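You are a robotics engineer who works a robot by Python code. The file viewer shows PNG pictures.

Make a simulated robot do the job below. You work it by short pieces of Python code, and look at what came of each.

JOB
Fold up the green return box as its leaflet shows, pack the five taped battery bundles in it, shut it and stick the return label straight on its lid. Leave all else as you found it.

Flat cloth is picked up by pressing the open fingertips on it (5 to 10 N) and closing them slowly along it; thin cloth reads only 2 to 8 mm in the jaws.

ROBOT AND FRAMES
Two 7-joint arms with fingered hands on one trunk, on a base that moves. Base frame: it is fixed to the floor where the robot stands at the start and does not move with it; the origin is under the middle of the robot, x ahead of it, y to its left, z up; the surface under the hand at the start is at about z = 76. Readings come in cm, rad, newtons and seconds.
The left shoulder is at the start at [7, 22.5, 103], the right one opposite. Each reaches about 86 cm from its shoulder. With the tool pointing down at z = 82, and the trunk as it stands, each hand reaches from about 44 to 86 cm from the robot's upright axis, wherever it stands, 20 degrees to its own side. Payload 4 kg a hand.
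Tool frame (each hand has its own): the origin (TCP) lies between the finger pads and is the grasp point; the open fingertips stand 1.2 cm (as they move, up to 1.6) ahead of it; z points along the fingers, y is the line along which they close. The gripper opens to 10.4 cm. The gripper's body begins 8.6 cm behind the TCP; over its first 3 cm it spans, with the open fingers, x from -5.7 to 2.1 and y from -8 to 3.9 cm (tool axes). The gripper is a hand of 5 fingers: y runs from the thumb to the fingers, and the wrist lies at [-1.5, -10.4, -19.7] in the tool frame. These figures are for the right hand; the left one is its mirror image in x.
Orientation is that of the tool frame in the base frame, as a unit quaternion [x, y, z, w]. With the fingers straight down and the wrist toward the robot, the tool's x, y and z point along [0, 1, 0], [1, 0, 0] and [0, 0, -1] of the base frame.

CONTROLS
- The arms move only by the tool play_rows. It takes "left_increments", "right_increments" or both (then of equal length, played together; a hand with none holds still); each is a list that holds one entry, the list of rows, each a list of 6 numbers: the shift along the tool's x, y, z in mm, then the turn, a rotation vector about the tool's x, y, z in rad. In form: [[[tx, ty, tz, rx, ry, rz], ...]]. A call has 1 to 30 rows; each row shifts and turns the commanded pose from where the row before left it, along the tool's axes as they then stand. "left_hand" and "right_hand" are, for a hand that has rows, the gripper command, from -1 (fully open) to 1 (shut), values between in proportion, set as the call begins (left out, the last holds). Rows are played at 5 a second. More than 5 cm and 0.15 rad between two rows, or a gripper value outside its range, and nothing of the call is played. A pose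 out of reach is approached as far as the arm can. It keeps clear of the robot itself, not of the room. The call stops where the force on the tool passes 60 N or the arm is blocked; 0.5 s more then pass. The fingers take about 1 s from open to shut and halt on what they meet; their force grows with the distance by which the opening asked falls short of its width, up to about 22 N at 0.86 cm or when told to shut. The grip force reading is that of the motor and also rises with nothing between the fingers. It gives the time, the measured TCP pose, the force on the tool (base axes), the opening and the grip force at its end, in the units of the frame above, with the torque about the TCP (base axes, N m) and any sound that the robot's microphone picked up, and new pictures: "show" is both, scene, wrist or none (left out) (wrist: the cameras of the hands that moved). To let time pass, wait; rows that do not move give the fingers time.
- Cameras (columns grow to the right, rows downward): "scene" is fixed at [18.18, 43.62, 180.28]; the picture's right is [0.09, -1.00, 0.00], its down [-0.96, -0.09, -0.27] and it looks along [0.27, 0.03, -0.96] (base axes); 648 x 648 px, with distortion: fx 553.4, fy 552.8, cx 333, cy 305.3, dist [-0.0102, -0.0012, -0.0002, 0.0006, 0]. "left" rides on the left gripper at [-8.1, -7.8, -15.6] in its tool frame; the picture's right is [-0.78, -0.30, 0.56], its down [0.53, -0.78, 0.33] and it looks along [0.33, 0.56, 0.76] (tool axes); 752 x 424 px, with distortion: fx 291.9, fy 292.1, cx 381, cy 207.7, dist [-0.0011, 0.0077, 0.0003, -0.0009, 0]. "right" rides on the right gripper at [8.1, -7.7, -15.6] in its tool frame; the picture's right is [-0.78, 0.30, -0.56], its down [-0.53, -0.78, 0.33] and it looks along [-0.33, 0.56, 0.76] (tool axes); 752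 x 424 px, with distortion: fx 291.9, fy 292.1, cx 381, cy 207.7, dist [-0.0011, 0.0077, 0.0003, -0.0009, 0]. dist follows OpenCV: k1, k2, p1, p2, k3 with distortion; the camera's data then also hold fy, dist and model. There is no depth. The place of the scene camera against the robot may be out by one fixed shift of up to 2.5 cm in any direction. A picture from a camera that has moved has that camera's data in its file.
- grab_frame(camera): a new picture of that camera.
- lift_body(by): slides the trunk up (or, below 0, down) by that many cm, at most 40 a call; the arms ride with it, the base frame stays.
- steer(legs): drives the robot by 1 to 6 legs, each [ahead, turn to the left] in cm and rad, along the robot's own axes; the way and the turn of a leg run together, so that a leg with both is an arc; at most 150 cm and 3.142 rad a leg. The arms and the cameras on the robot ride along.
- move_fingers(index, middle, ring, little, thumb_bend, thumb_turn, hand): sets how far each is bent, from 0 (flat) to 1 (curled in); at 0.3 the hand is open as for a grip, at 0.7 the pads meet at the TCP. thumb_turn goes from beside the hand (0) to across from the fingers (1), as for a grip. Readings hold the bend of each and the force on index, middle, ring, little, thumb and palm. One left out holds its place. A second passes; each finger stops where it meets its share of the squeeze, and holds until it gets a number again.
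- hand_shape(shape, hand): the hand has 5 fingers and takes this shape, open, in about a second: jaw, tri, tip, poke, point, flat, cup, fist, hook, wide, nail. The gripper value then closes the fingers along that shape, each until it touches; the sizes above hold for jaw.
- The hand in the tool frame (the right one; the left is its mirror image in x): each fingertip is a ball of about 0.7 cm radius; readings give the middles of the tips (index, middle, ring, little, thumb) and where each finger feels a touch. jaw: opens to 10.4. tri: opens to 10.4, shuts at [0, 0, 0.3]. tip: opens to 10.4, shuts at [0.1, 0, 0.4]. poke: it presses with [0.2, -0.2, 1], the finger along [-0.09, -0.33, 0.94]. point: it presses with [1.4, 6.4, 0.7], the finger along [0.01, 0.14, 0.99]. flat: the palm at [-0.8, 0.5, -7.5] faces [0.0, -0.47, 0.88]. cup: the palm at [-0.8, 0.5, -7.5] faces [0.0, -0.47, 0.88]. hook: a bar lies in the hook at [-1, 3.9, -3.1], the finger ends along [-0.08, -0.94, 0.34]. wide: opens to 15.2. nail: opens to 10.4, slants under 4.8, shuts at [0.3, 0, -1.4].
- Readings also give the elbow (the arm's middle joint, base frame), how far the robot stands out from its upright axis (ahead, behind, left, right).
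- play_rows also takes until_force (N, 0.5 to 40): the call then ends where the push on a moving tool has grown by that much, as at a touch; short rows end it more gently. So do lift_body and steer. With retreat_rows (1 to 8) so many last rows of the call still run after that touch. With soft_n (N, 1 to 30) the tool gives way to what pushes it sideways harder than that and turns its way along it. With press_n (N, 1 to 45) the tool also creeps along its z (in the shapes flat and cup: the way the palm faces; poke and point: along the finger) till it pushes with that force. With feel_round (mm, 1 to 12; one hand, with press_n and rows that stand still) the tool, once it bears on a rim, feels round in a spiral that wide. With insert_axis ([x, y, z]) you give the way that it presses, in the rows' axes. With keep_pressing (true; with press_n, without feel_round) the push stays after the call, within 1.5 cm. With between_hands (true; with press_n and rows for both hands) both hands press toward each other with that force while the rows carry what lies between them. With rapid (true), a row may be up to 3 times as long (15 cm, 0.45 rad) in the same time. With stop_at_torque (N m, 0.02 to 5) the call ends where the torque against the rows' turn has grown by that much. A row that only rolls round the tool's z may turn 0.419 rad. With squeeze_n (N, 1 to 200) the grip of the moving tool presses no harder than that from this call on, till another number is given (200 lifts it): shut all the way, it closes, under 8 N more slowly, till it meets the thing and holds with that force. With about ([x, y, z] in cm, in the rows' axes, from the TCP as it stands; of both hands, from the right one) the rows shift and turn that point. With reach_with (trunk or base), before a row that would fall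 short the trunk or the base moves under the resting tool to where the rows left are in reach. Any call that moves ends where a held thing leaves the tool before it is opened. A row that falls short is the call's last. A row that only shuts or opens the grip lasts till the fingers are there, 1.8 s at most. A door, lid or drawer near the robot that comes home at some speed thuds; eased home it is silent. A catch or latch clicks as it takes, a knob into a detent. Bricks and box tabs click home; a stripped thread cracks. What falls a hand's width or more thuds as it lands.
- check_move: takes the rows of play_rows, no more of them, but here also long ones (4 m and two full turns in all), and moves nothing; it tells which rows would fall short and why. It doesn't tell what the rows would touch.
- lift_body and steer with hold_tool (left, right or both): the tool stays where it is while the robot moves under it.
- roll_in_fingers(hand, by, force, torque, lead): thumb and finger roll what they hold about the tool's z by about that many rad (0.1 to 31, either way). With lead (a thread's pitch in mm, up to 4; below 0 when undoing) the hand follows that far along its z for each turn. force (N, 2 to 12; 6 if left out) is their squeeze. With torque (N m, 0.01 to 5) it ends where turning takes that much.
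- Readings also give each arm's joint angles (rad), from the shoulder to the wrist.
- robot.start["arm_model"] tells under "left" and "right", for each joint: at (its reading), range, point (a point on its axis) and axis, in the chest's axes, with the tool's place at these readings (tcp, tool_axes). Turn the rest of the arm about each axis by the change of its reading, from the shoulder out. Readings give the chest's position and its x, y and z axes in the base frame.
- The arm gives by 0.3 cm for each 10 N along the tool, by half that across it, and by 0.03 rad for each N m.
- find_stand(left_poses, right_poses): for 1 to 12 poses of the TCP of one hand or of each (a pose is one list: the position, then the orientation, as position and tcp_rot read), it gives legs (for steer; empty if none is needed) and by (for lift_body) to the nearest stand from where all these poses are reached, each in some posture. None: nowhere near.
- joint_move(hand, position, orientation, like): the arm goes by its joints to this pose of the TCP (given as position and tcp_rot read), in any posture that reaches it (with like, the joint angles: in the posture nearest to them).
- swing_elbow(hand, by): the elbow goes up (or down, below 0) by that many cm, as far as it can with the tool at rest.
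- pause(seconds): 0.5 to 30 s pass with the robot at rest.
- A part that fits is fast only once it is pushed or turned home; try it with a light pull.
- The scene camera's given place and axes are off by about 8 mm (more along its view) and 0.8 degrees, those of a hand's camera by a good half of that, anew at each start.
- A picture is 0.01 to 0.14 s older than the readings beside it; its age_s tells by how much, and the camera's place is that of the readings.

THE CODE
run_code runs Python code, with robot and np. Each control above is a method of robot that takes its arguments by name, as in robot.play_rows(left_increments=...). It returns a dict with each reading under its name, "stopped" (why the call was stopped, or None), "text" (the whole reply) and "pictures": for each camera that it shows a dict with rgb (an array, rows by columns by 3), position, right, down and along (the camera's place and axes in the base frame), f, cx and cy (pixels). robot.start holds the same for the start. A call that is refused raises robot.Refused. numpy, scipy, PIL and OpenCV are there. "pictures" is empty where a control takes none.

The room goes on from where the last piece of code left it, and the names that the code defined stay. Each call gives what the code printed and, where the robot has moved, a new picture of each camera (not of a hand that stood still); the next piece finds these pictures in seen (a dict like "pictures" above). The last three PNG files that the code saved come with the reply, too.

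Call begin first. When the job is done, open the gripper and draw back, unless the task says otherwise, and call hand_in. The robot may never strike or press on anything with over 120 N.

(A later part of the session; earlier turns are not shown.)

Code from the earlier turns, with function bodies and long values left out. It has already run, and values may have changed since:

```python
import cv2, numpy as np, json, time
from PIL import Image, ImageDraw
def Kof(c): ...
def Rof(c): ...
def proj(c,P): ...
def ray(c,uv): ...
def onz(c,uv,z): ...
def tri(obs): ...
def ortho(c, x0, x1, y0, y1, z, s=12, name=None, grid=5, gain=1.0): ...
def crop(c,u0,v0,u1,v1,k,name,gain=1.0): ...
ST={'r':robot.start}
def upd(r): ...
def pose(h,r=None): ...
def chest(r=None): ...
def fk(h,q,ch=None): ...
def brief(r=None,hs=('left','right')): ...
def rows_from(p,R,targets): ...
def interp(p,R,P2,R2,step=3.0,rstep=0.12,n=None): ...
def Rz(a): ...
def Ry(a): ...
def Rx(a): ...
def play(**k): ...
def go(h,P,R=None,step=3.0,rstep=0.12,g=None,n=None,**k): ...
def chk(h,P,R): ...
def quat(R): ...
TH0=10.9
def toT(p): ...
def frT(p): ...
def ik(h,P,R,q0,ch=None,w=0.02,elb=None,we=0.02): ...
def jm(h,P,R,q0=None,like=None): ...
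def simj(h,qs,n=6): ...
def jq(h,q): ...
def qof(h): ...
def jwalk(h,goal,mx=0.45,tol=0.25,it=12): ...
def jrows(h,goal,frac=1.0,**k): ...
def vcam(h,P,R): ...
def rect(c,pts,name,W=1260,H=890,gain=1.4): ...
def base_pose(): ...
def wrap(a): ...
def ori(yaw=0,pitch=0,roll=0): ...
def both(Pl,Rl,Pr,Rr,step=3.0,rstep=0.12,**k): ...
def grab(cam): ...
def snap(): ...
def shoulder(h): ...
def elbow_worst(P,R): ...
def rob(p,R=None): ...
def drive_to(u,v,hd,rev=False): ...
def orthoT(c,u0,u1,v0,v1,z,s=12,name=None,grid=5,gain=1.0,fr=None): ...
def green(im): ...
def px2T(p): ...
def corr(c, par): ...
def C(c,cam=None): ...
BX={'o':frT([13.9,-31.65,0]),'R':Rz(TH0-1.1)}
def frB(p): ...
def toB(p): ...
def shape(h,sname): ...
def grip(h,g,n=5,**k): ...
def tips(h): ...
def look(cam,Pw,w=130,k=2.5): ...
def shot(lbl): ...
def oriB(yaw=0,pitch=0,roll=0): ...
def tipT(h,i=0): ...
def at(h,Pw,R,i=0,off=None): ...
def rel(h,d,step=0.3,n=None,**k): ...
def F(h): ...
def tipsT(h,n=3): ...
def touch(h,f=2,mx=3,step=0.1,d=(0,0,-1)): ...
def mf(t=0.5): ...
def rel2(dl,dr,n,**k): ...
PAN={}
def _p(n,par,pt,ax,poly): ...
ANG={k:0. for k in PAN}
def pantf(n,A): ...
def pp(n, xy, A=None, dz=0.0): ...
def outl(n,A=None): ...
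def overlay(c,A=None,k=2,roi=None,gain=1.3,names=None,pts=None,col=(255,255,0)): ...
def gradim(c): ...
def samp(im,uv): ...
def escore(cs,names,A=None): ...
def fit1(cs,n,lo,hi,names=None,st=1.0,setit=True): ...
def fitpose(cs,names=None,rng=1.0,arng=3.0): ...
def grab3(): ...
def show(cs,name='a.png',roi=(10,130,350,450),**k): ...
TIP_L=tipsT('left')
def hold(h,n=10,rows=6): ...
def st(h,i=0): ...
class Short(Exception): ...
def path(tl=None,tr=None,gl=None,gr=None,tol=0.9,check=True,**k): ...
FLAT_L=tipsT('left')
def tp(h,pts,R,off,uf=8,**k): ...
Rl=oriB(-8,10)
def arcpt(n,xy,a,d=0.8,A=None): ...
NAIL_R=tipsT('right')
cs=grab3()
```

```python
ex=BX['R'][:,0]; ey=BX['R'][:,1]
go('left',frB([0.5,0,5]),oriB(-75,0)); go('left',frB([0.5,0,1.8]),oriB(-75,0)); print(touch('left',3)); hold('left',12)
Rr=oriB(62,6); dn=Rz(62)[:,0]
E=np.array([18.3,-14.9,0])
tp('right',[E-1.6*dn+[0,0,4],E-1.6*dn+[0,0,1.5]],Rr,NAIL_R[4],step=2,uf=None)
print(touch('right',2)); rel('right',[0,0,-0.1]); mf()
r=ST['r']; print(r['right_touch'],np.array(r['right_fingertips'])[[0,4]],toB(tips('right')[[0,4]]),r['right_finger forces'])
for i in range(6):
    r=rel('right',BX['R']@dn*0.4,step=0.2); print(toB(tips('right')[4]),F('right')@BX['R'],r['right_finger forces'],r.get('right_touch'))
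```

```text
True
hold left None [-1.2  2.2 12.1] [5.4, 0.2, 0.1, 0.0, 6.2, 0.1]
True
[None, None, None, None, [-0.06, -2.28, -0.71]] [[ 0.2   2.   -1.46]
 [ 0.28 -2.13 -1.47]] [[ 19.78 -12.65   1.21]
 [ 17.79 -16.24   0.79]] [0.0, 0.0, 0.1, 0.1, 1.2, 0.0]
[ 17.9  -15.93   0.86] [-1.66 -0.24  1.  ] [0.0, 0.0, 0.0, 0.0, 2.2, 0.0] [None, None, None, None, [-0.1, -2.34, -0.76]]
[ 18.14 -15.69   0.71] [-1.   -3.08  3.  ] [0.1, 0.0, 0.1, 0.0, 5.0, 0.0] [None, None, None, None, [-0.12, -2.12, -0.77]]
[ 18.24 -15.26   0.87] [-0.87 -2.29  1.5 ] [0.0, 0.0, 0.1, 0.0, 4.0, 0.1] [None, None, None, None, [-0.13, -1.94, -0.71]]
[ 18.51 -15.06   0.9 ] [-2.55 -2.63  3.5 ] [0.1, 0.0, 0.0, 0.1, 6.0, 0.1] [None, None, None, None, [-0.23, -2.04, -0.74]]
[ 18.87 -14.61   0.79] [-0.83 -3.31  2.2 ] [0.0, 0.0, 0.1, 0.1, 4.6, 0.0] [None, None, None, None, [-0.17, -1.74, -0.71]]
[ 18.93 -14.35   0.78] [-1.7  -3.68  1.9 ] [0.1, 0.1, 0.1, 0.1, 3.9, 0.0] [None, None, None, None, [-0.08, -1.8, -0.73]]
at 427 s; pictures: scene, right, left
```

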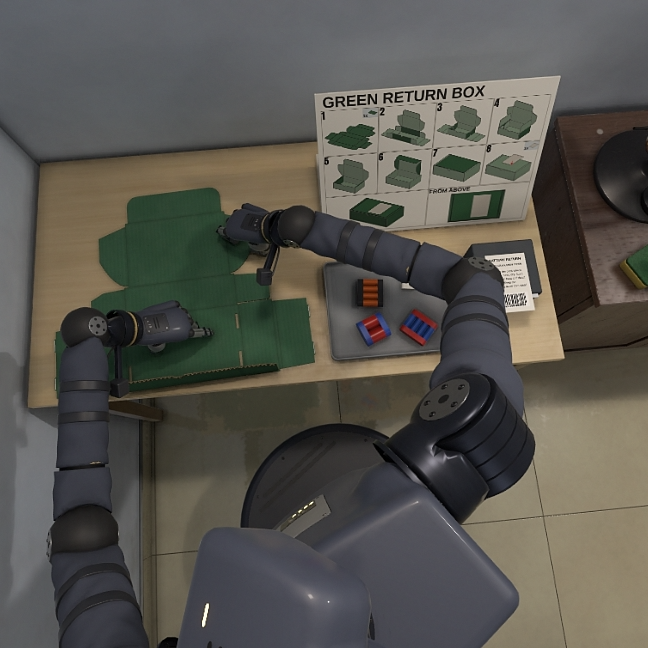

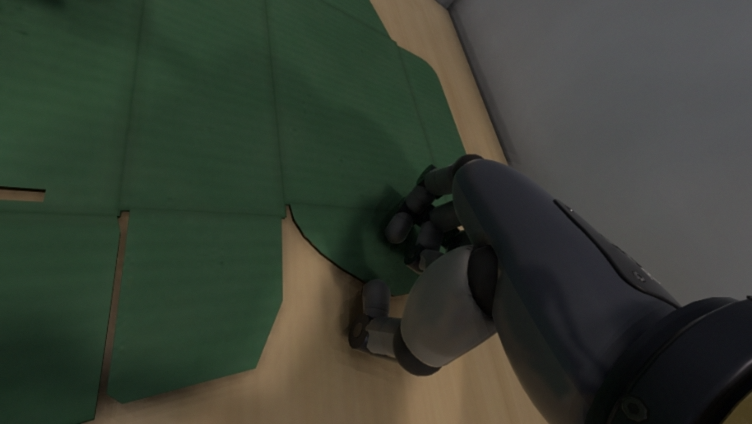

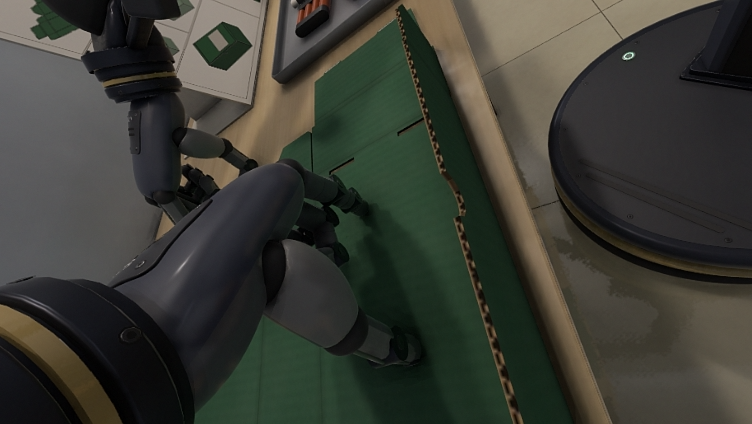

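```python
rel('right',-BX['R']@dn*1.0+[0,0,0.3],step=0.5); rel('right',[0,0,8],step=2)
rel('left',[0,0,1.5],step=0.5)
shape('right','tip')
cs=grab3(); fitpose(cs,rng=1.2,arng=6); fitpose(cs,rng=0.3,arng=1)
Rl=ori(-90,0,-15)
go('left',frB([-1,0,2.2]),Rl)
print(toT(tips('left')[[0,4]]))
p=toT(pose('left')[0]); 
go('left',frT([-2.2,-31.2,2.0]),Rl,step=0.5,until_force=5); print(toT(tips('left')[[0,4]]))
go('left',frT([1,-31.2,2.5]),Rl,step=1); go('left',frT([3,-29,12]),ori(-70,0,0),step=2)
BX['o']=frT([4.2,-31.2,0]); BX['R']=Rz(TH0)
cs=grab3(); fitpose(cs,rng=1.6,arng=5); fitpose(cs,rng=0.3,arng=1); fit1(cs,'front',70,110,['front','feL','feR']); show(cs)
```

```text
pose shift [-0.34  0.25  3.61] score 0.108 T [  8.9  -31.16   0.  ] yaw 1.8
pose shift [ 0. -0. -0.] score 0.108 T [  8.9  -31.16   0.  ] yaw 1.8
[[  7.7  -36.96   2.03]
 [  7.7  -25.33   2.03]]
[[ -2.11 -36.99   1.73]
 [ -2.01 -25.31   1.79]]
elbow swung to [-26.37 -23.6   18.41]
pose shift [-0.4  -0.04  0.01] score 0.127 T [  3.8  -31.24   0.  ] yaw 0.0
pose shift [-0. -0.  0.] score 0.127 T [  3.8  -31.24   0.  ] yaw 0.0
fit front 93.0 score 0.186 next [ 0.18 82.  ]
at 446 s; pictures: scene, right, left, a.png
```

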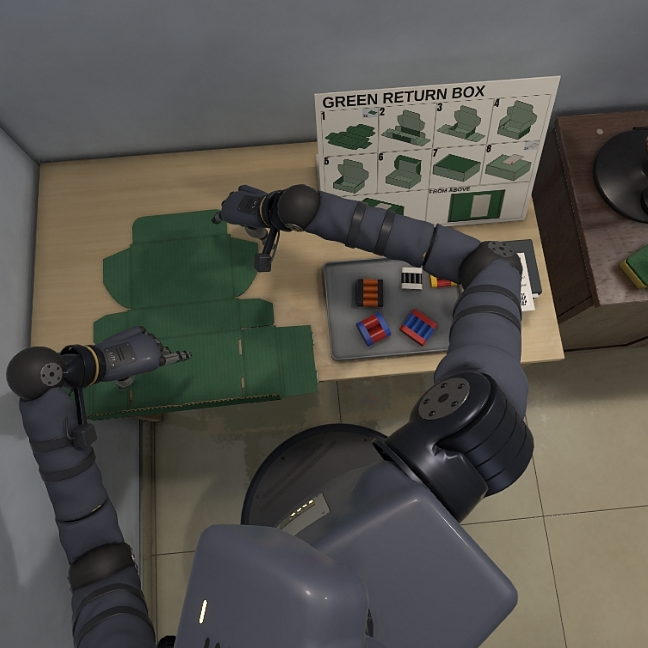

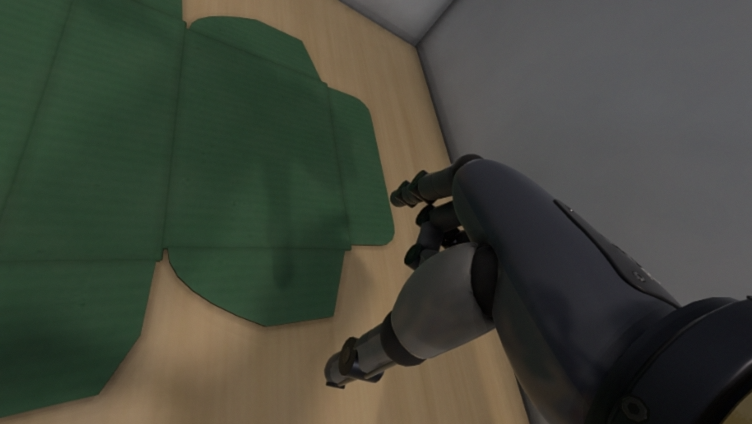

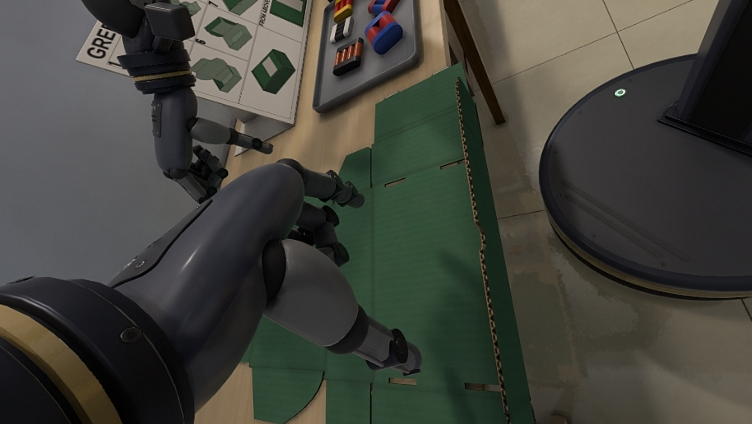

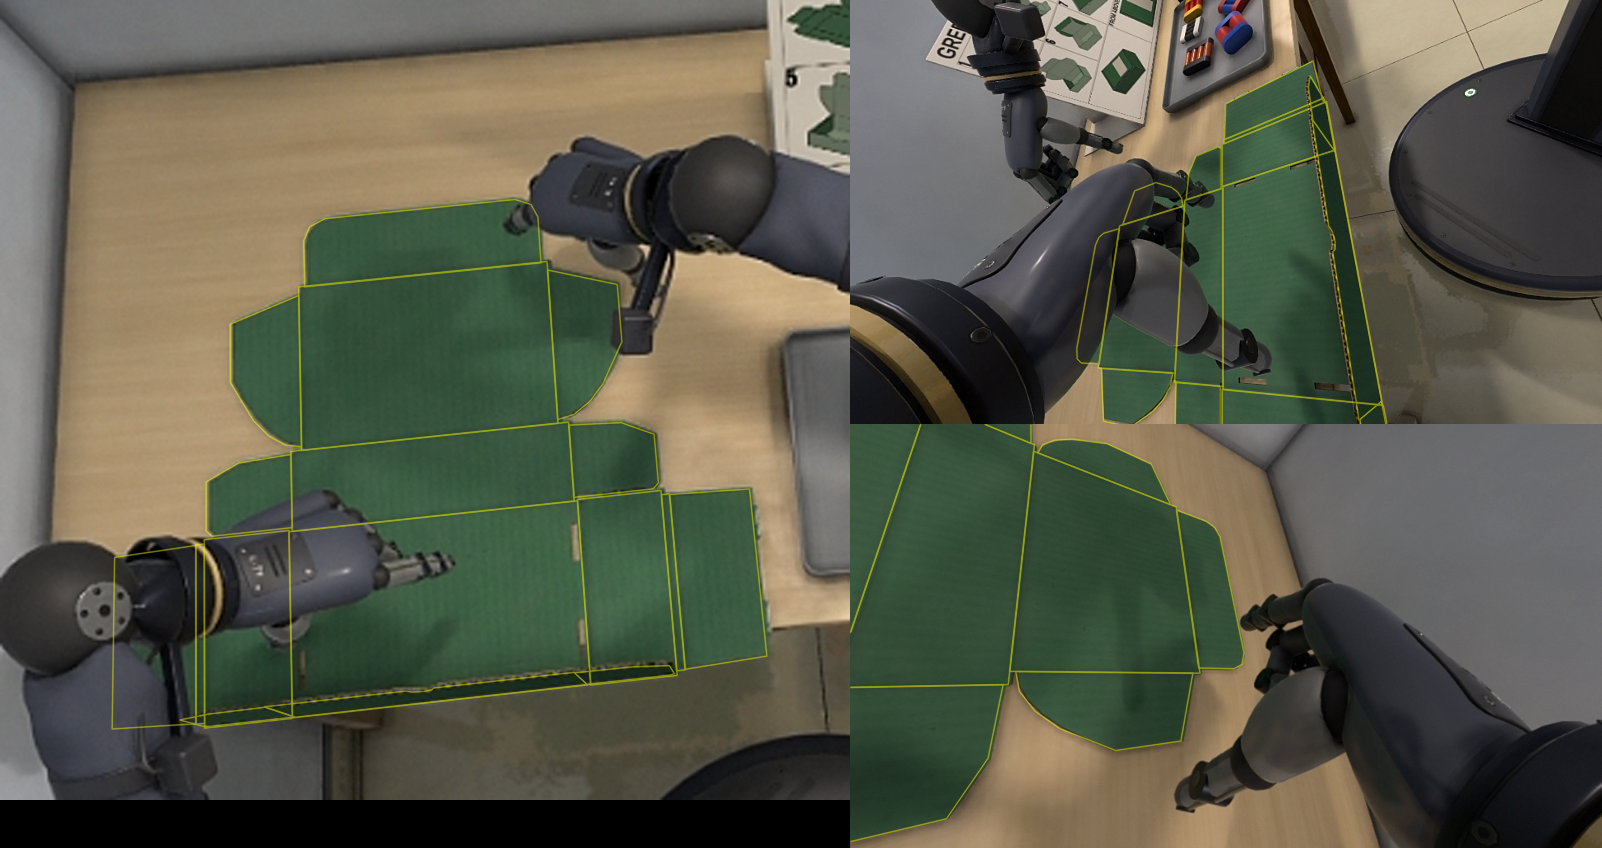

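```python
ex=BX['R'][:,0]; ey=BX['R'][:,1]
Rl=oriB(-5,10)
go('left',frB([-14,6,14]),oriB(-20,5)); shape('left','flat')
tp('left',[(-11.5,4,10)],Rl,FLAT_L[1],step=2,uf=None)
Rr=oriB(88,0,18)
go('right',frB([10,0,6]),Rr); go('right',frB([10,0,1.9]),Rr); print(touch('right',3)); hold('right',15); print(toB(tips('right')))
tp('left',[(-11.5,4,-3.8),(-5.4,4,-3.8)],Rl,FLAT_L[1],step=2,uf=4); st('left',1)
def basept(rho,y,a,d=0.85):
    a=np.radians(a); return np.array([7.2-rho*np.cos(a)-d*np.sin(a),y,0.15+rho*np.sin(a)-d*np.cos(a)])
tp('left',[(-5.4,4,1.0)],Rl,FLAT_L[1],step=0.5,uf=8); st('left',1)
for a in (20,35):
    tp('left',[basept(12.4,4,a-7),basept(12.4,4,a)],Rl,FLAT_L[1],step=0.5,uf=8); st('left',1)
```

```text
True
hold right None [ 3.4 -0.8 13.9] [5.8, 0.0, 0.0, 0.0, 8.2, 0.0]
[[ 9.89  5.82  0.83]
 [12.06 -0.44  5.28]
 [13.69 -0.77  5.5 ]
 [14.99 -0.87  5.82]
 [ 9.48 -5.99  1.02]]
left tip [-5.43  4.05 -4.09] F [ 1.13  0.6  -0.5 ] ff [0.0, 0.1, 0.1, 0.1, 0.1, 0.1] 
left tip [-5.31  3.75  0.65] F [ 0.51 -0.51 -0.9 ] ff [0.1, 0.8, 1.0, 0.0, 0.1, 0.1] 
left tip [-4.74  3.92  3.45] F [-0.91 -1.05 -1.7 ] ff [0.0, 1.8, 0.0, 0.0, 0.1, 0.0] 
left tip [-3.65  3.79  6.33] F [-1.63  0.52 -3.2 ] ff [0.0, 2.0, 0.1, 0.0, 0.0, 0.0]
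at 486 s; pictures: scene, right, left
```

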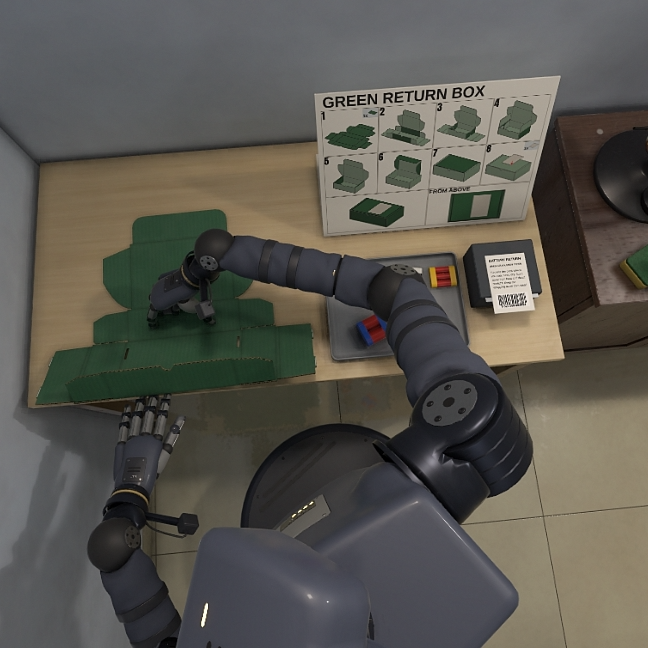

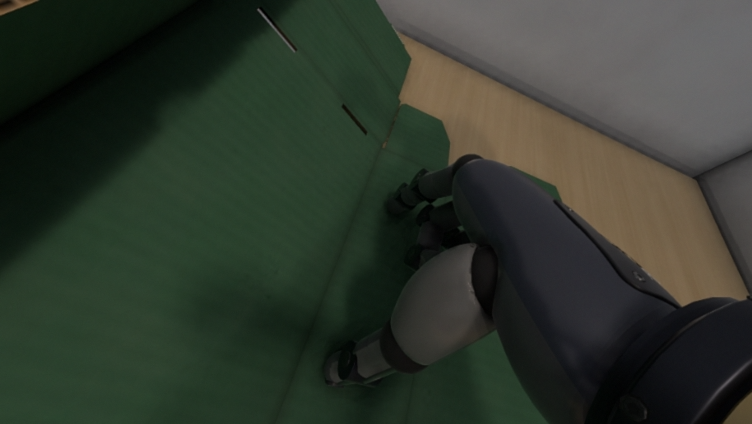

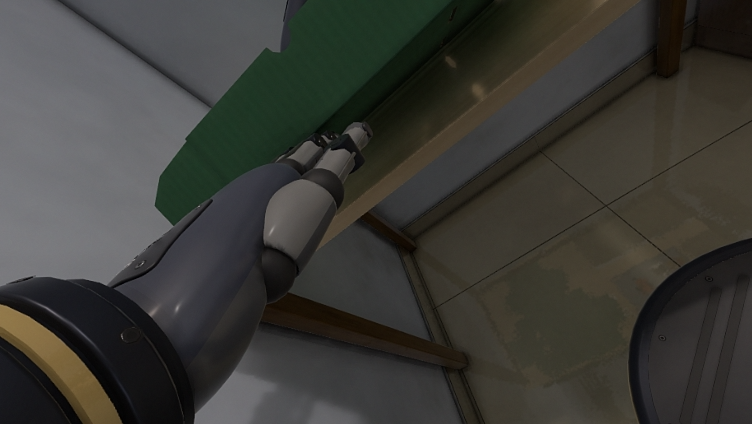

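```python
for a in (46,56):
    tp('left',[basept(12.4,4,a-5),basept(12.4,4,a)],Rl,FLAT_L[1],step=0.5,uf=4); st('left',1)
upd(robot.pause(seconds=1))
tp('left',[basept(12.4,4,a) for a in (46,36,26,16)]+[(-11,4,2),(-12,4,12)],Rl,FLAT_L[1],step=1,uf=None)
rel('right',[0,0,3],step=0.25); rel('right',[0,0,9],step=1.5)
cs=grab3(); fit1(cs,'back',5,45,['back','lid','wingL','wingR','tuck','beL','beR']); fitpose(cs,rng=0.6,arng=2); fit1(cs,'back',5,45,['back','lid','wingL','wingR','tuck','beL','beR']); show(cs)
```

```text
left tip [-2.23  4.01  7.89] F [-1.9  -0.86 -1.1 ] ff [0.0, 0.1, 2.0, 0.1, 0.1, 0.0] 
left tip [-0.8   4.17  9.26] F [-0.98  0.19 -1.6 ] ff [0.0, 0.0, 1.9, 0.1, 0.1, 0.1] 
fit back 9.0 score 0.085 next [ 0.07 16.  ]
pose shift [-0.21  0.01 -1.03] score 0.071 T [  3.59 -31.24   0.  ] yaw -1.0
fit back 9.0 score 0.092 next [ 0.07 16.  ]
at 513 s; pictures: scene, right, left, a.png
```

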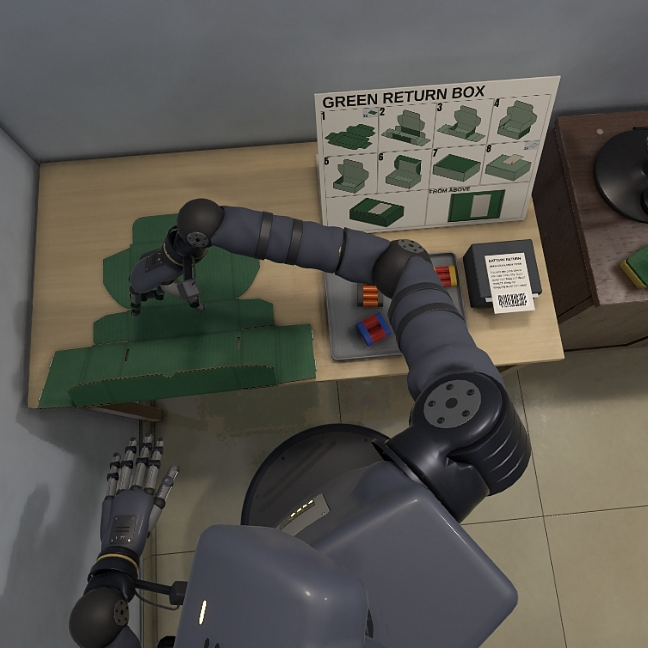

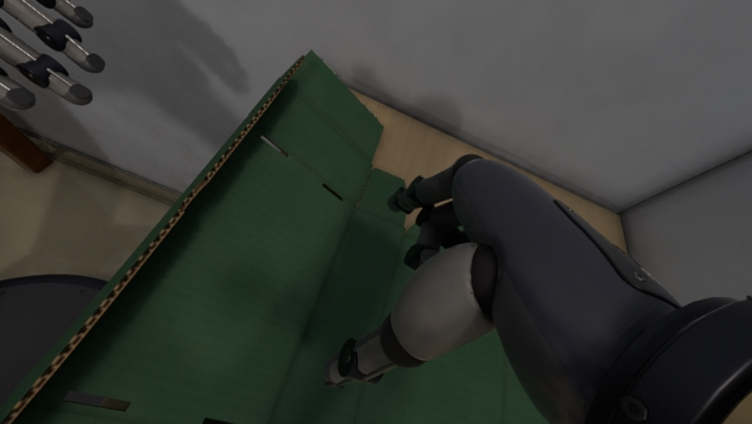

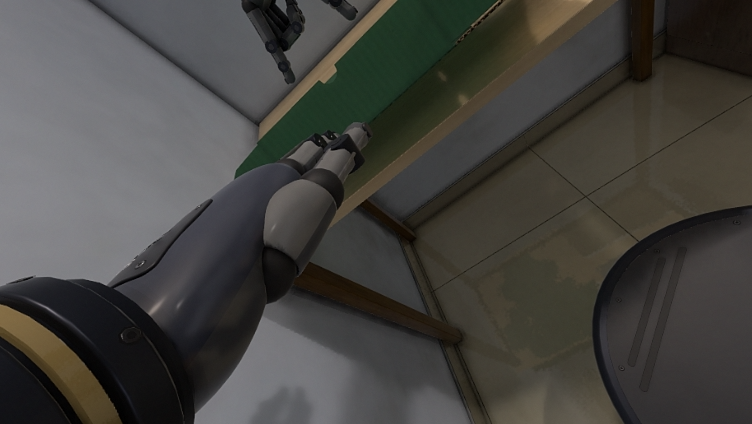

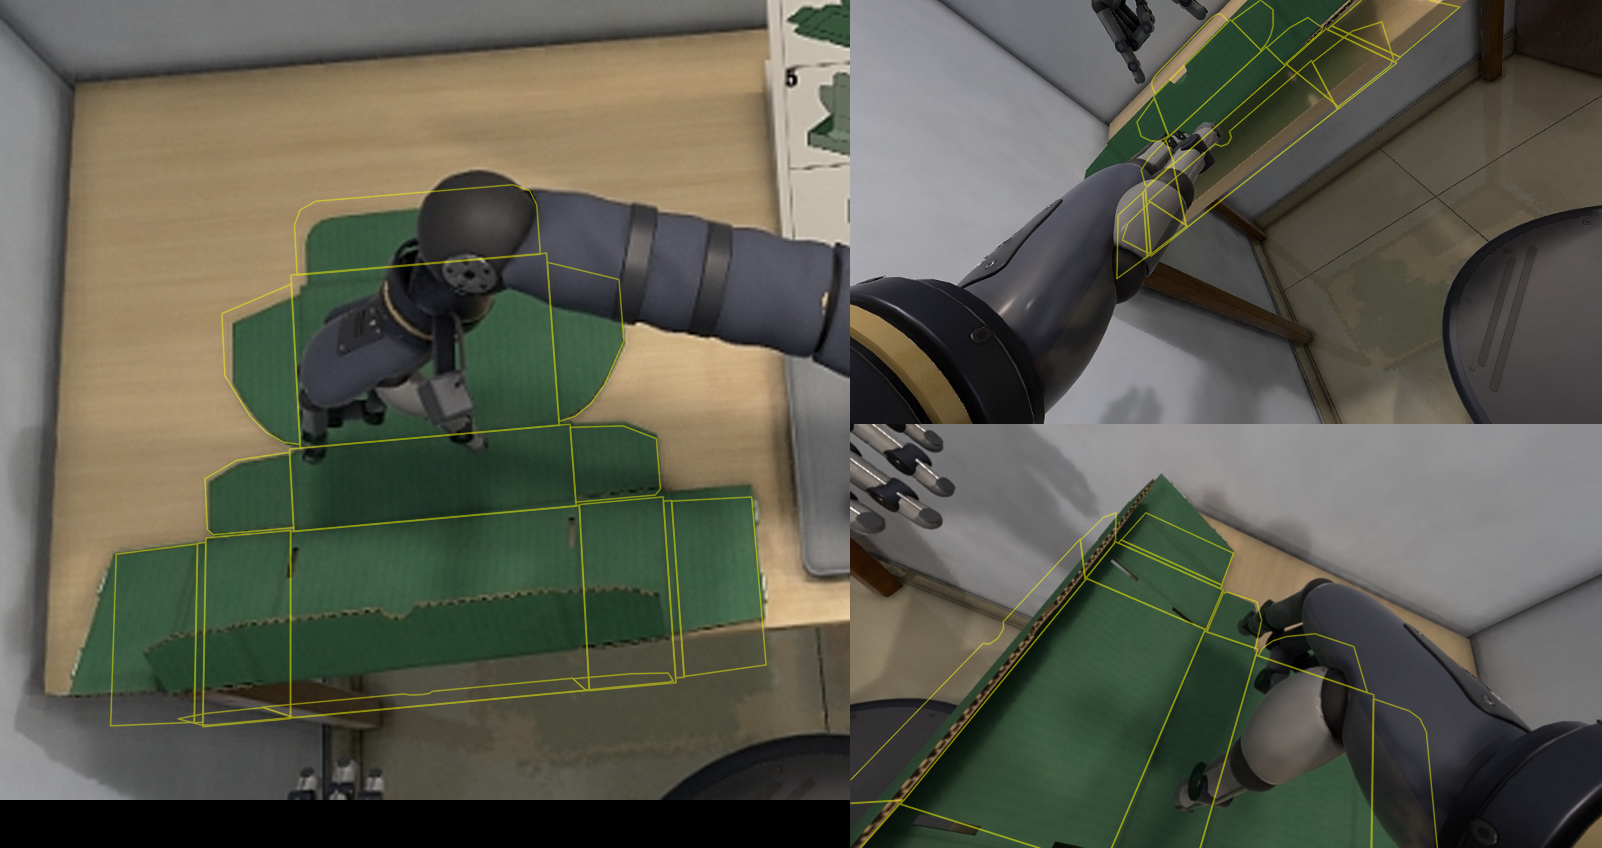

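```python
handlib=r'''
def chain(pts,rs,n=3):
    out=[]
    for a,b,ra,rb in zip(pts[:-1],pts[1:],rs[:-1],rs[1:]):
        for t in np.arange(n)/n: out.append(np.r_[np.array(a)*(1-t)+np.array(b)*t,ra*(1-t)+rb*t])
    out.append(np.r_[pts[-1],rs[-1]]); return out
MCP=np.array([[0.8,2.9,-7.6],[-1.2,3.3,-7.4],[-3.1,2.9,-7.6],[-4.8,2.0,-8.0]])
def finger(i,tip):
    # planar 3-link guess with DIP = 0.6 PIP
    L=np.array([4.5,2.5,1.6])*(1,1.03,1,0.86)[i]; M=MCP[i]; d=np.array(tip)-M; D=np.hypot(d[1],d[2])
    ks=np.linspace(0,2.2,111); e=L[0]+L[1]*np.exp(1j*ks)+L[2]*np.exp(1.6j*ks); j=np.abs(np.abs(e)-D).argmin(); k=ks[j]
    a0=np.arctan2(d[2],d[1])-np.angle(e[j]); sc=D/abs(e[j])
    c=np.cumsum(L*np.exp(1j*(a0+np.array([0,k,1.6*k]))))*sc
    P=[M]+[M+np.array([d[0]*f,z.real,z.imag]) for z,f in zip(c,(.55,.85,1))]
    return chain(P,[1.1,1.0,0.85,0.7])
def thumb(tip):
    B=np.array([0.6,-3.2,-10.8]); tip=np.array(tip); d=tip-B; D=np.linalg.norm(d); u=d/D
    side=np.array([0.25,-1,0.3]); side=side-u*(side@u); side/=np.linalg.norm(side)
    h=np.sqrt(max(11.9**2-D*D,0))/2
    return chain([B,B+d*.42+side*h*.75,B+d*.78+side*h*.8,tip],[2.1,1.4,1.05,0.75])
def handS(h,ft=None):
    ft=np.array(ST['r'][h+'_fingertips'] if ft is None else ft,float).copy()
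    if h=='left': ft[:,0]*=-1
    S=[];lab=[]
    def add(l,s): S.extend(s); lab.extend([l]*len(s))
    for i,nm in enumerate(('index','middle','ring','little')):
        s=finger(i,ft[i]); add(nm,s[:-2]); add(nm+'tip',s[-2:])
    s=thumb(ft[4]); add('thumb',s[:-2]); add('thumbtip',s[-2:])
    for x0,x1 in ((-4.0,-3.0),(-1.7,-1.5),(0.4,0.0)): add('palm',chain([(x0,1.3,-8.9),(x1,-4.6,-13.4)],[1.8,2.2],4))
    add('wrist',chain([(-1.5,-6.6,-14.8),(-1.5,-10.4,-19.7)],[3.6,4.4],2))
    add('cam',chain([(2,-8.6,-17.2),(8.6,-8.4,-16.2)],[1.0,1.0],3)+[np.array([8.7,-8.4,-16.2,2.0])])
    S=np.array(S)
    if h=='left': S[:,0]*=-1
    return S,np.array(lab)
def worldS(h,PR=None,ft=None,SL=None):
    S,lab=SL or handS(h,ft); p,A=PR or pose(h); return np.c_[p+S[:,:3]@A.T,S[:,3]],lab
def pdist(n,X,A=None):
    R,t=pantf(n,A or ANG); Y=(X-t)@R; poly=PAN[n][3][:,:2]
    a=poly; b=np.roll(poly,-1,0); ab=b-a; q=Y[:,None,:2]-a
    tt=np.clip((q*ab).sum(-1)/(ab*ab).sum(-1),0,1); d2=np.linalg.norm(q-tt[...,None]*ab,axis=-1).min(1)
    ins=(((a[:,1]>Y[:,None,1])!=(b[:,1]>Y[:,None,1]))&(Y[:,None,0]<a[:,0]+(Y[:,None,1]-a[:,1])*ab[:,0]/np.where(ab[:,1]==0,1e-9,ab[:,1]))).sum(1)%2==1
    return np.hypot(np.where(ins,0,d2),Y[:,2]-0.15)-0.15
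def clear(h,PR=None,A=None,ft=None,SL=None,skip=(),names=None,lim=1.0,room=True):
    W,lab=worldS(h,PR,ft,SL); m=~np.isin(lab,list(skip)); W=W[m]; lab=lab[m]; X=toB(W[:,:3]); out={}
    for n in (names if names is not None else PAN):
        d=pdist(n,X,A)-W[:,3]; i=d.argmin()
        if d[i]<lim: out[n]=(round(float(d[i]),1),str(lab[i]))
    if room:
        T=toT(W[:,:3]); r=W[:,3]
        def boxd(lo,hi): return np.linalg.norm(np.maximum(np.maximum(np.array(lo)-T,T-np.array(hi)),0),axis=1)-r
        zl=np.clip(T[:,2],0,26.5)
        D={'table':boxd((-0.5,-103,-2.5),(52,0,0)),'wallL':-1.2-0.015*T[:,0]-T[:,1]-r,'wallB':51.5-T[:,0]-r,
           'tray':boxd((3,-89,0),(25,-58,1.6)),'disp':boxd((9,-101,0),(24,-87,11)),
           'leaflet':np.linalg.norm(np.c_[np.maximum(29.5+zl*0.53-T[:,0],0)*.88,np.maximum(T[:,1]+58.5,0),np.maximum(T[:,2]-27,0)],axis=1)-r}
        for k,d in D.items():
            i=d.argmin()
            if d[i]<lim+(0 if k=='table' else 1): out[k]=(round(float(d[i]),1),str(lab[i]))
    return out
def hh(PRl=None,PRr=None,ftl=None,ftr=None):
    a,la=worldS('left',PRl,ftl); b,lb=worldS('right',PRr,ftr)
    d=np.linalg.norm(a[:,None,:3]-b[None,:,:3],axis=-1)-a[:,None,3]-b[None,:,3]; i,j=np.unravel_index(d.argmin(),d.shape)
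    return round(float(d[i,j]),1),str(la[i]),str(lb[j])
def drawS(c,h,k=2,roi=None):
    im=overlay(c,k=k,roi=roi,names=[],gain=1.6); cc=C(c); W,lab=worldS(h); o=np.array(roi[:2] if roi else (0,0))
    for w in W:
        z=(w[:3]-cc['position'])@cc['along']
        if z>6 and w[3]/z<0.2:
            q=(proj(cc,w[:3])-o+.5)*k; cv2.circle(im,(int(q[0]),int(q[1])),int(w[3]*cc['f']/z*k),(255,255,0),1,cv2.LINE_AA)
    return im
'''
open('handlib.py','w').write(handlib); exec(handlib)
a=drawS(cs[0],'right',5,(110,180,250,330)); b=drawS(cs[0],'left',4,(60,420,210,608)); d=drawS(cs[2],'right',2,(280,100,752,424))
Image.fromarray(np.hstack([a[:750],b[:750]])).save('a.png'); Image.fromarray(d).save('b.png')
```

```text
at 513 s; pictures: a.png, b.png
```

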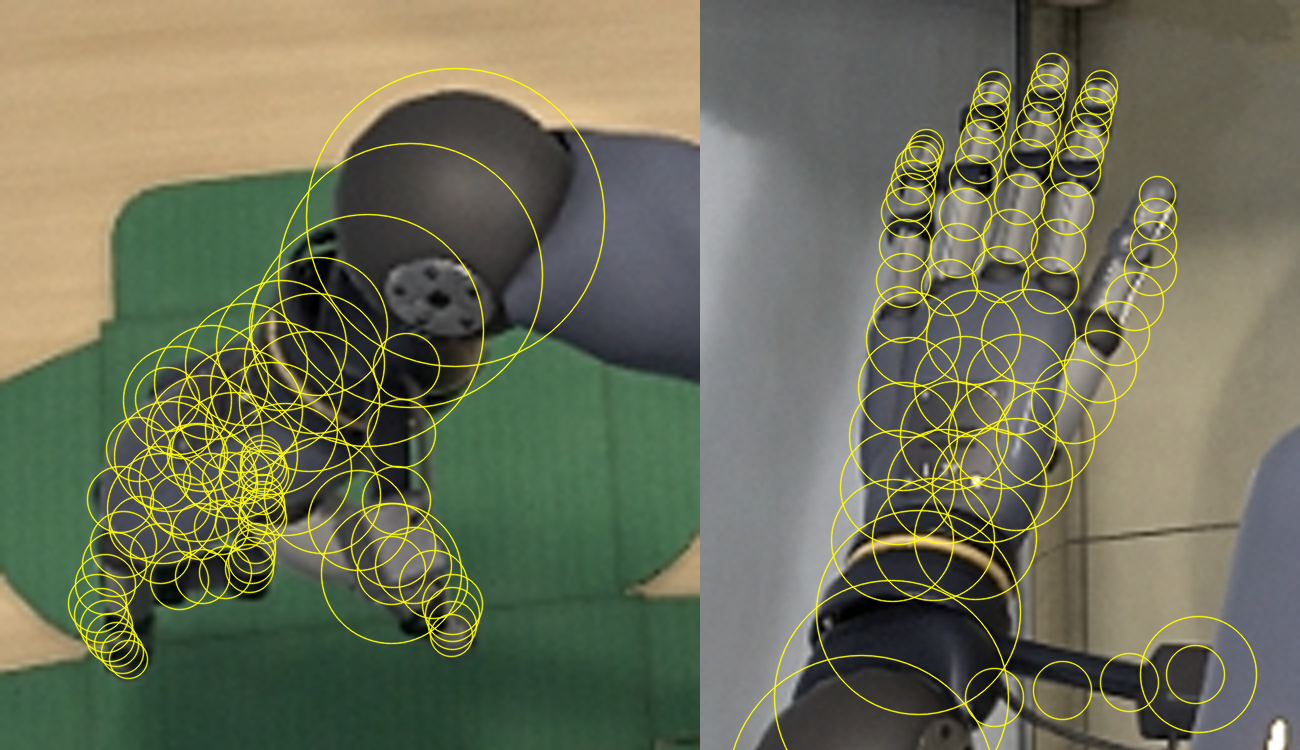

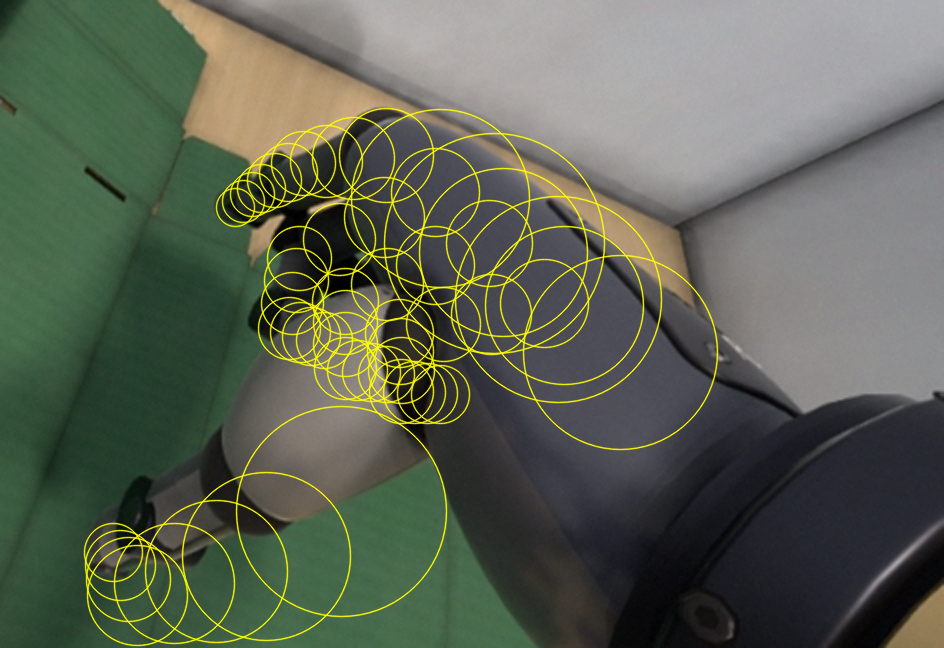

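```python
p,A=pose('right')
for a,b in (((185,289),(400,347)),((194,302),(362,360))):
    q,e=tri([(C(cs[0]),a),(C(cs[2]),b)]); print((q-p)@A,e)
d=ray(C(cs[2]),(490,283)); o=(C(cs[2])['position']-p)@A; d=d@A; print(o+d*(0.3-o[0])/d[0])
def thumb(tip):
    B=np.array([0.3,-1.8,-9.0]); tip=np.array(tip); d=tip-B; D=np.linalg.norm(d); u=d/D
    side=np.array([0.25,-1,0.3]); side=side-u*(side@u); side/=np.linalg.norm(side)
    h=np.sqrt(max(10.3**2-D*D,0))/2
    return chain([B,B+d*.42+side*h*.7,B+d*.78+side*h*.85,tip],[1.7,1.25,1.05,0.75])
A2=dict(ANG); A2['back']=125; A2['lid']=0; A2['front']=93
res=[]
SL=handS('left',TIP_L)
for yaw in range(-100,-19,10):
    for roll in (-10,0,10,20,30):
        for x in (-4,-3,-2,-1,0,1):
            R=oriB(yaw,0,roll); Pp=frB([x,-2,1.2])
            c=clear('left',(Pp,R),A2,SL=SL,names=['front','feL','back','lid','tuck','wingL','beL'],lim=20,room=False)
            res.append((min(v[0] for v in c.values()),yaw,roll,x,min(c.items(),key=lambda t:t[1][0])))
for t in sorted(res,key=lambda t:-t[0])[:8]: print(t)
```

```text
[-2.34 -3.77 -1.59] [0.28451953890663256, 0.2845195389066353]
[-1.34 -4.85  0.64] [0.019368990064489854, 0.01936899006446604]
[ 0.3  -2.31 -8.77]
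(0.4, -40, 30, -4, ('front', (0.4, 'palm')))
(0.2, -30, 30, -4, ('front', (0.2, 'thumb')))
(-0.1, -20, 30, -4, ('front', (-0.1, 'thumb')))
(-0.2, -40, 20, -4, ('lid', (-0.2, 'palm')))
(-0.2, -30, 20, -4, ('lid', (-0.2, 'palm')))
(-0.2, -20, 20, -4, ('lid', (-0.2, 'palm')))
(-0.3, -50, 20, -4, ('front', (-0.3, 'thumbtip')))
(-0.3, -50, 30, -4, ('front', (-0.3, 'thumbtip')))
at 513 s; pictures: none, as the robot has not moved
```

```python
def mv(h,**k): return upd(robot.move_fingers(hand=h,**k))
go('right',frB([14,-22,14]),oriB(70,0))
shape('right','point'); upd(robot.pause(seconds=1.5)); mv('right',index=0.0); mv('right',index=0.0)
LP_R=tipsT('right'); print(LP_R)
go('left',frB([-14,6,24]),oriB(-30,0)); shape('left','tip')
go('left',frB([3,-1,19]),oriB(-85,0,-12))
go('left',frB([3,-1,6]),oriB(-85,0,-12),step=1,until_force=4); st('left')
go('left',frB([2,-1,2]),oriB(-80,0,-5),step=0.3,until_force=6); st('left')
go('left',frB([-1.5,-2,1.6]),oriB(-75,0,0),step=0.5,until_force=6); st('left')
print(touch('left',3)); hold('left',15); print(toB(tips('left')[[0,4]]))
LID=['back','lid','wingL','wingR','tuck','beL','beR']
ANG['back']=28; BX['o']=frT([3.8,-31.24,0]); BX['R']=Rz(TH0-0.5)
cs=grab3(); fit1(cs,'back',15,45,LID); fitpose(cs,rng=0.6,arng=2); fit1(cs,'back',15,45,LID); show(cs)
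```

```text
[[ 1.01  7.76 -0.72]
 [-1.01 -0.76 -5.73]
 [-2.47 -1.01 -6.22]
 [-3.67 -0.98 -6.68]
 [ 1.81  3.14 -2.69]]
Traceback (most recent call last):
  File "code55", line 6, in <module>
    go('left',frB([-14,6,24]),oriB(-30,0)); shape('left','tip')
    ~~^^^^^^^^^^^^^^^^^^^^^^^^^^^^^^^^^^^^
  File "code42", line 22, in path
    if 'fall short' in t: raise Short(t)
                          ^^^^^^^^^^^^^^
Short: left hand would fall short: row 1, 2 (row 1: joint 4 at its end (1 is at the shoulder); short by 1.1 cm and 0.035 rad; another posture of the arm reaches the last pose; with reach_with the robot looks for a place from which the rows are in reach)
left fingertips at the last pose, as now bent (base frame): [[23.0, 70.3, 97.7], [24.2, 72.4, 97.0], [24.0, 74.6, 97.8], [22.3, 77.2, 98.9], [18.5, 68.2, 99.8]]
at 524 s; pictures: scene, right
```

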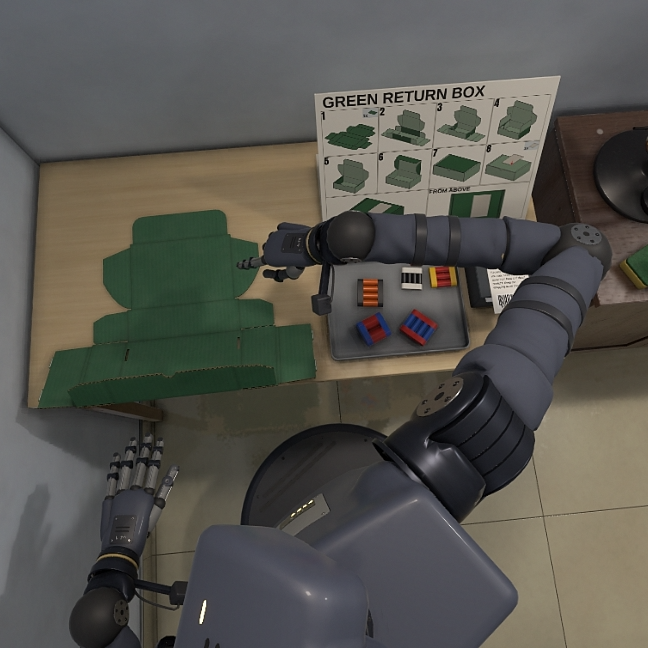

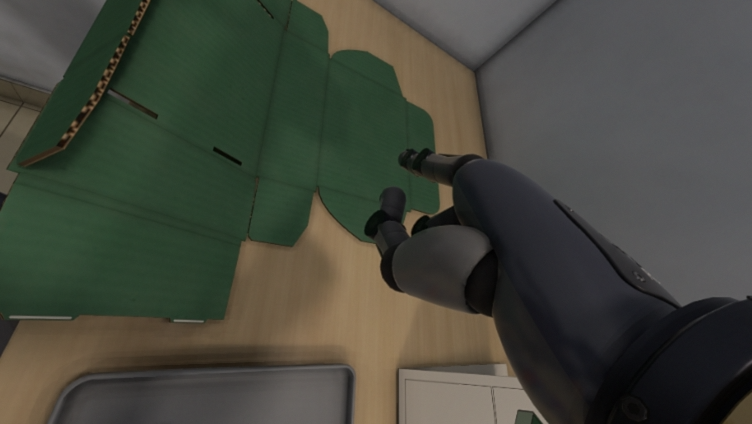

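```python
r=upd(robot.lift_body(by=7))
for i in range(3): r=mv('right',index=0.0); print(r['right_bend'],r['right_fingertips'][0])
LP_R=tipsT('right')
shape('left','tip')
go('left',frB([-8,4,21]),oriB(-40,0))
go('left',frB([3,-1,19]),oriB(-85,0,-12))
go('left',frB([3,-1,6]),oriB(-85,0,-12),step=1,until_force=4); st('left')
go('left',frB([2,-1,2]),oriB(-80,0,-5),step=0.3,until_force=6); st('left')
go('left',frB([-1.5,-2,1.6]),oriB(-75,0,0),step=0.5,until_force=6); st('left')
print(touch('left',3)); hold('left',15); print(toB(tips('left')[[0,4]]))
LID=['back','lid','wingL','wingR','tuck','beL','beR']
ANG['back']=28; BX['o']=frT([3.8,-31.24,0]); BX['R']=Rz(TH0-0.5)
cs=grab3(); fit1(cs,'back',15,45,LID); fitpose(cs,rng=0.6,arng=2); fit1(cs,'back',15,45,LID); show(cs)
```

```text
[0.0, 1.0, 1.0, 1.0, 0.98, 0.87] [1.2, 9.85, -2.72]
[0.0, 1.0, 1.0, 1.0, 0.98, 0.87] [1.09, 9.53, -2.53]
[0.0, 1.0, 1.0, 1.0, 0.98, 0.87] [1.09, 9.53, -2.53]
left tip [ 3.21 -6.91  5.85] F [-0.24 -0.77 -0.1 ] ff [0.0, 0.0, 0.0, 0.1, 0.0, 0.0] 
left tip [ 3.21 -6.74  1.83] F [ 0.77 -0.84 -0.3 ] ff [0.1, 0.1, 0.1, 0.0, 0.1, 0.0] 
left tip [ 0.04 -7.59  1.35] F [-0.47 -0.93  0.5 ] ff [0.1, 0.0, 0.1, 0.0, 0.0, 0.0] 
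True
hold left None [-1.7 -1.9 15.5] [8.8, 0.0, 0.0, 0.1, 6.7, 0.1]
[[-0.06 -7.48  0.77]
 [-3.    3.59  0.92]]
fit back 27.0 score 0.118 next [ 0.08 34.  ]
pose shift [0.07 0.03 0.41] score 0.136 T [  3.87 -31.22   0.  ] yaw -0.1
fit back 27.0 score 0.126 next [ 0.09 20.  ]
at 556 s; pictures: scene, right, left, a.png
```

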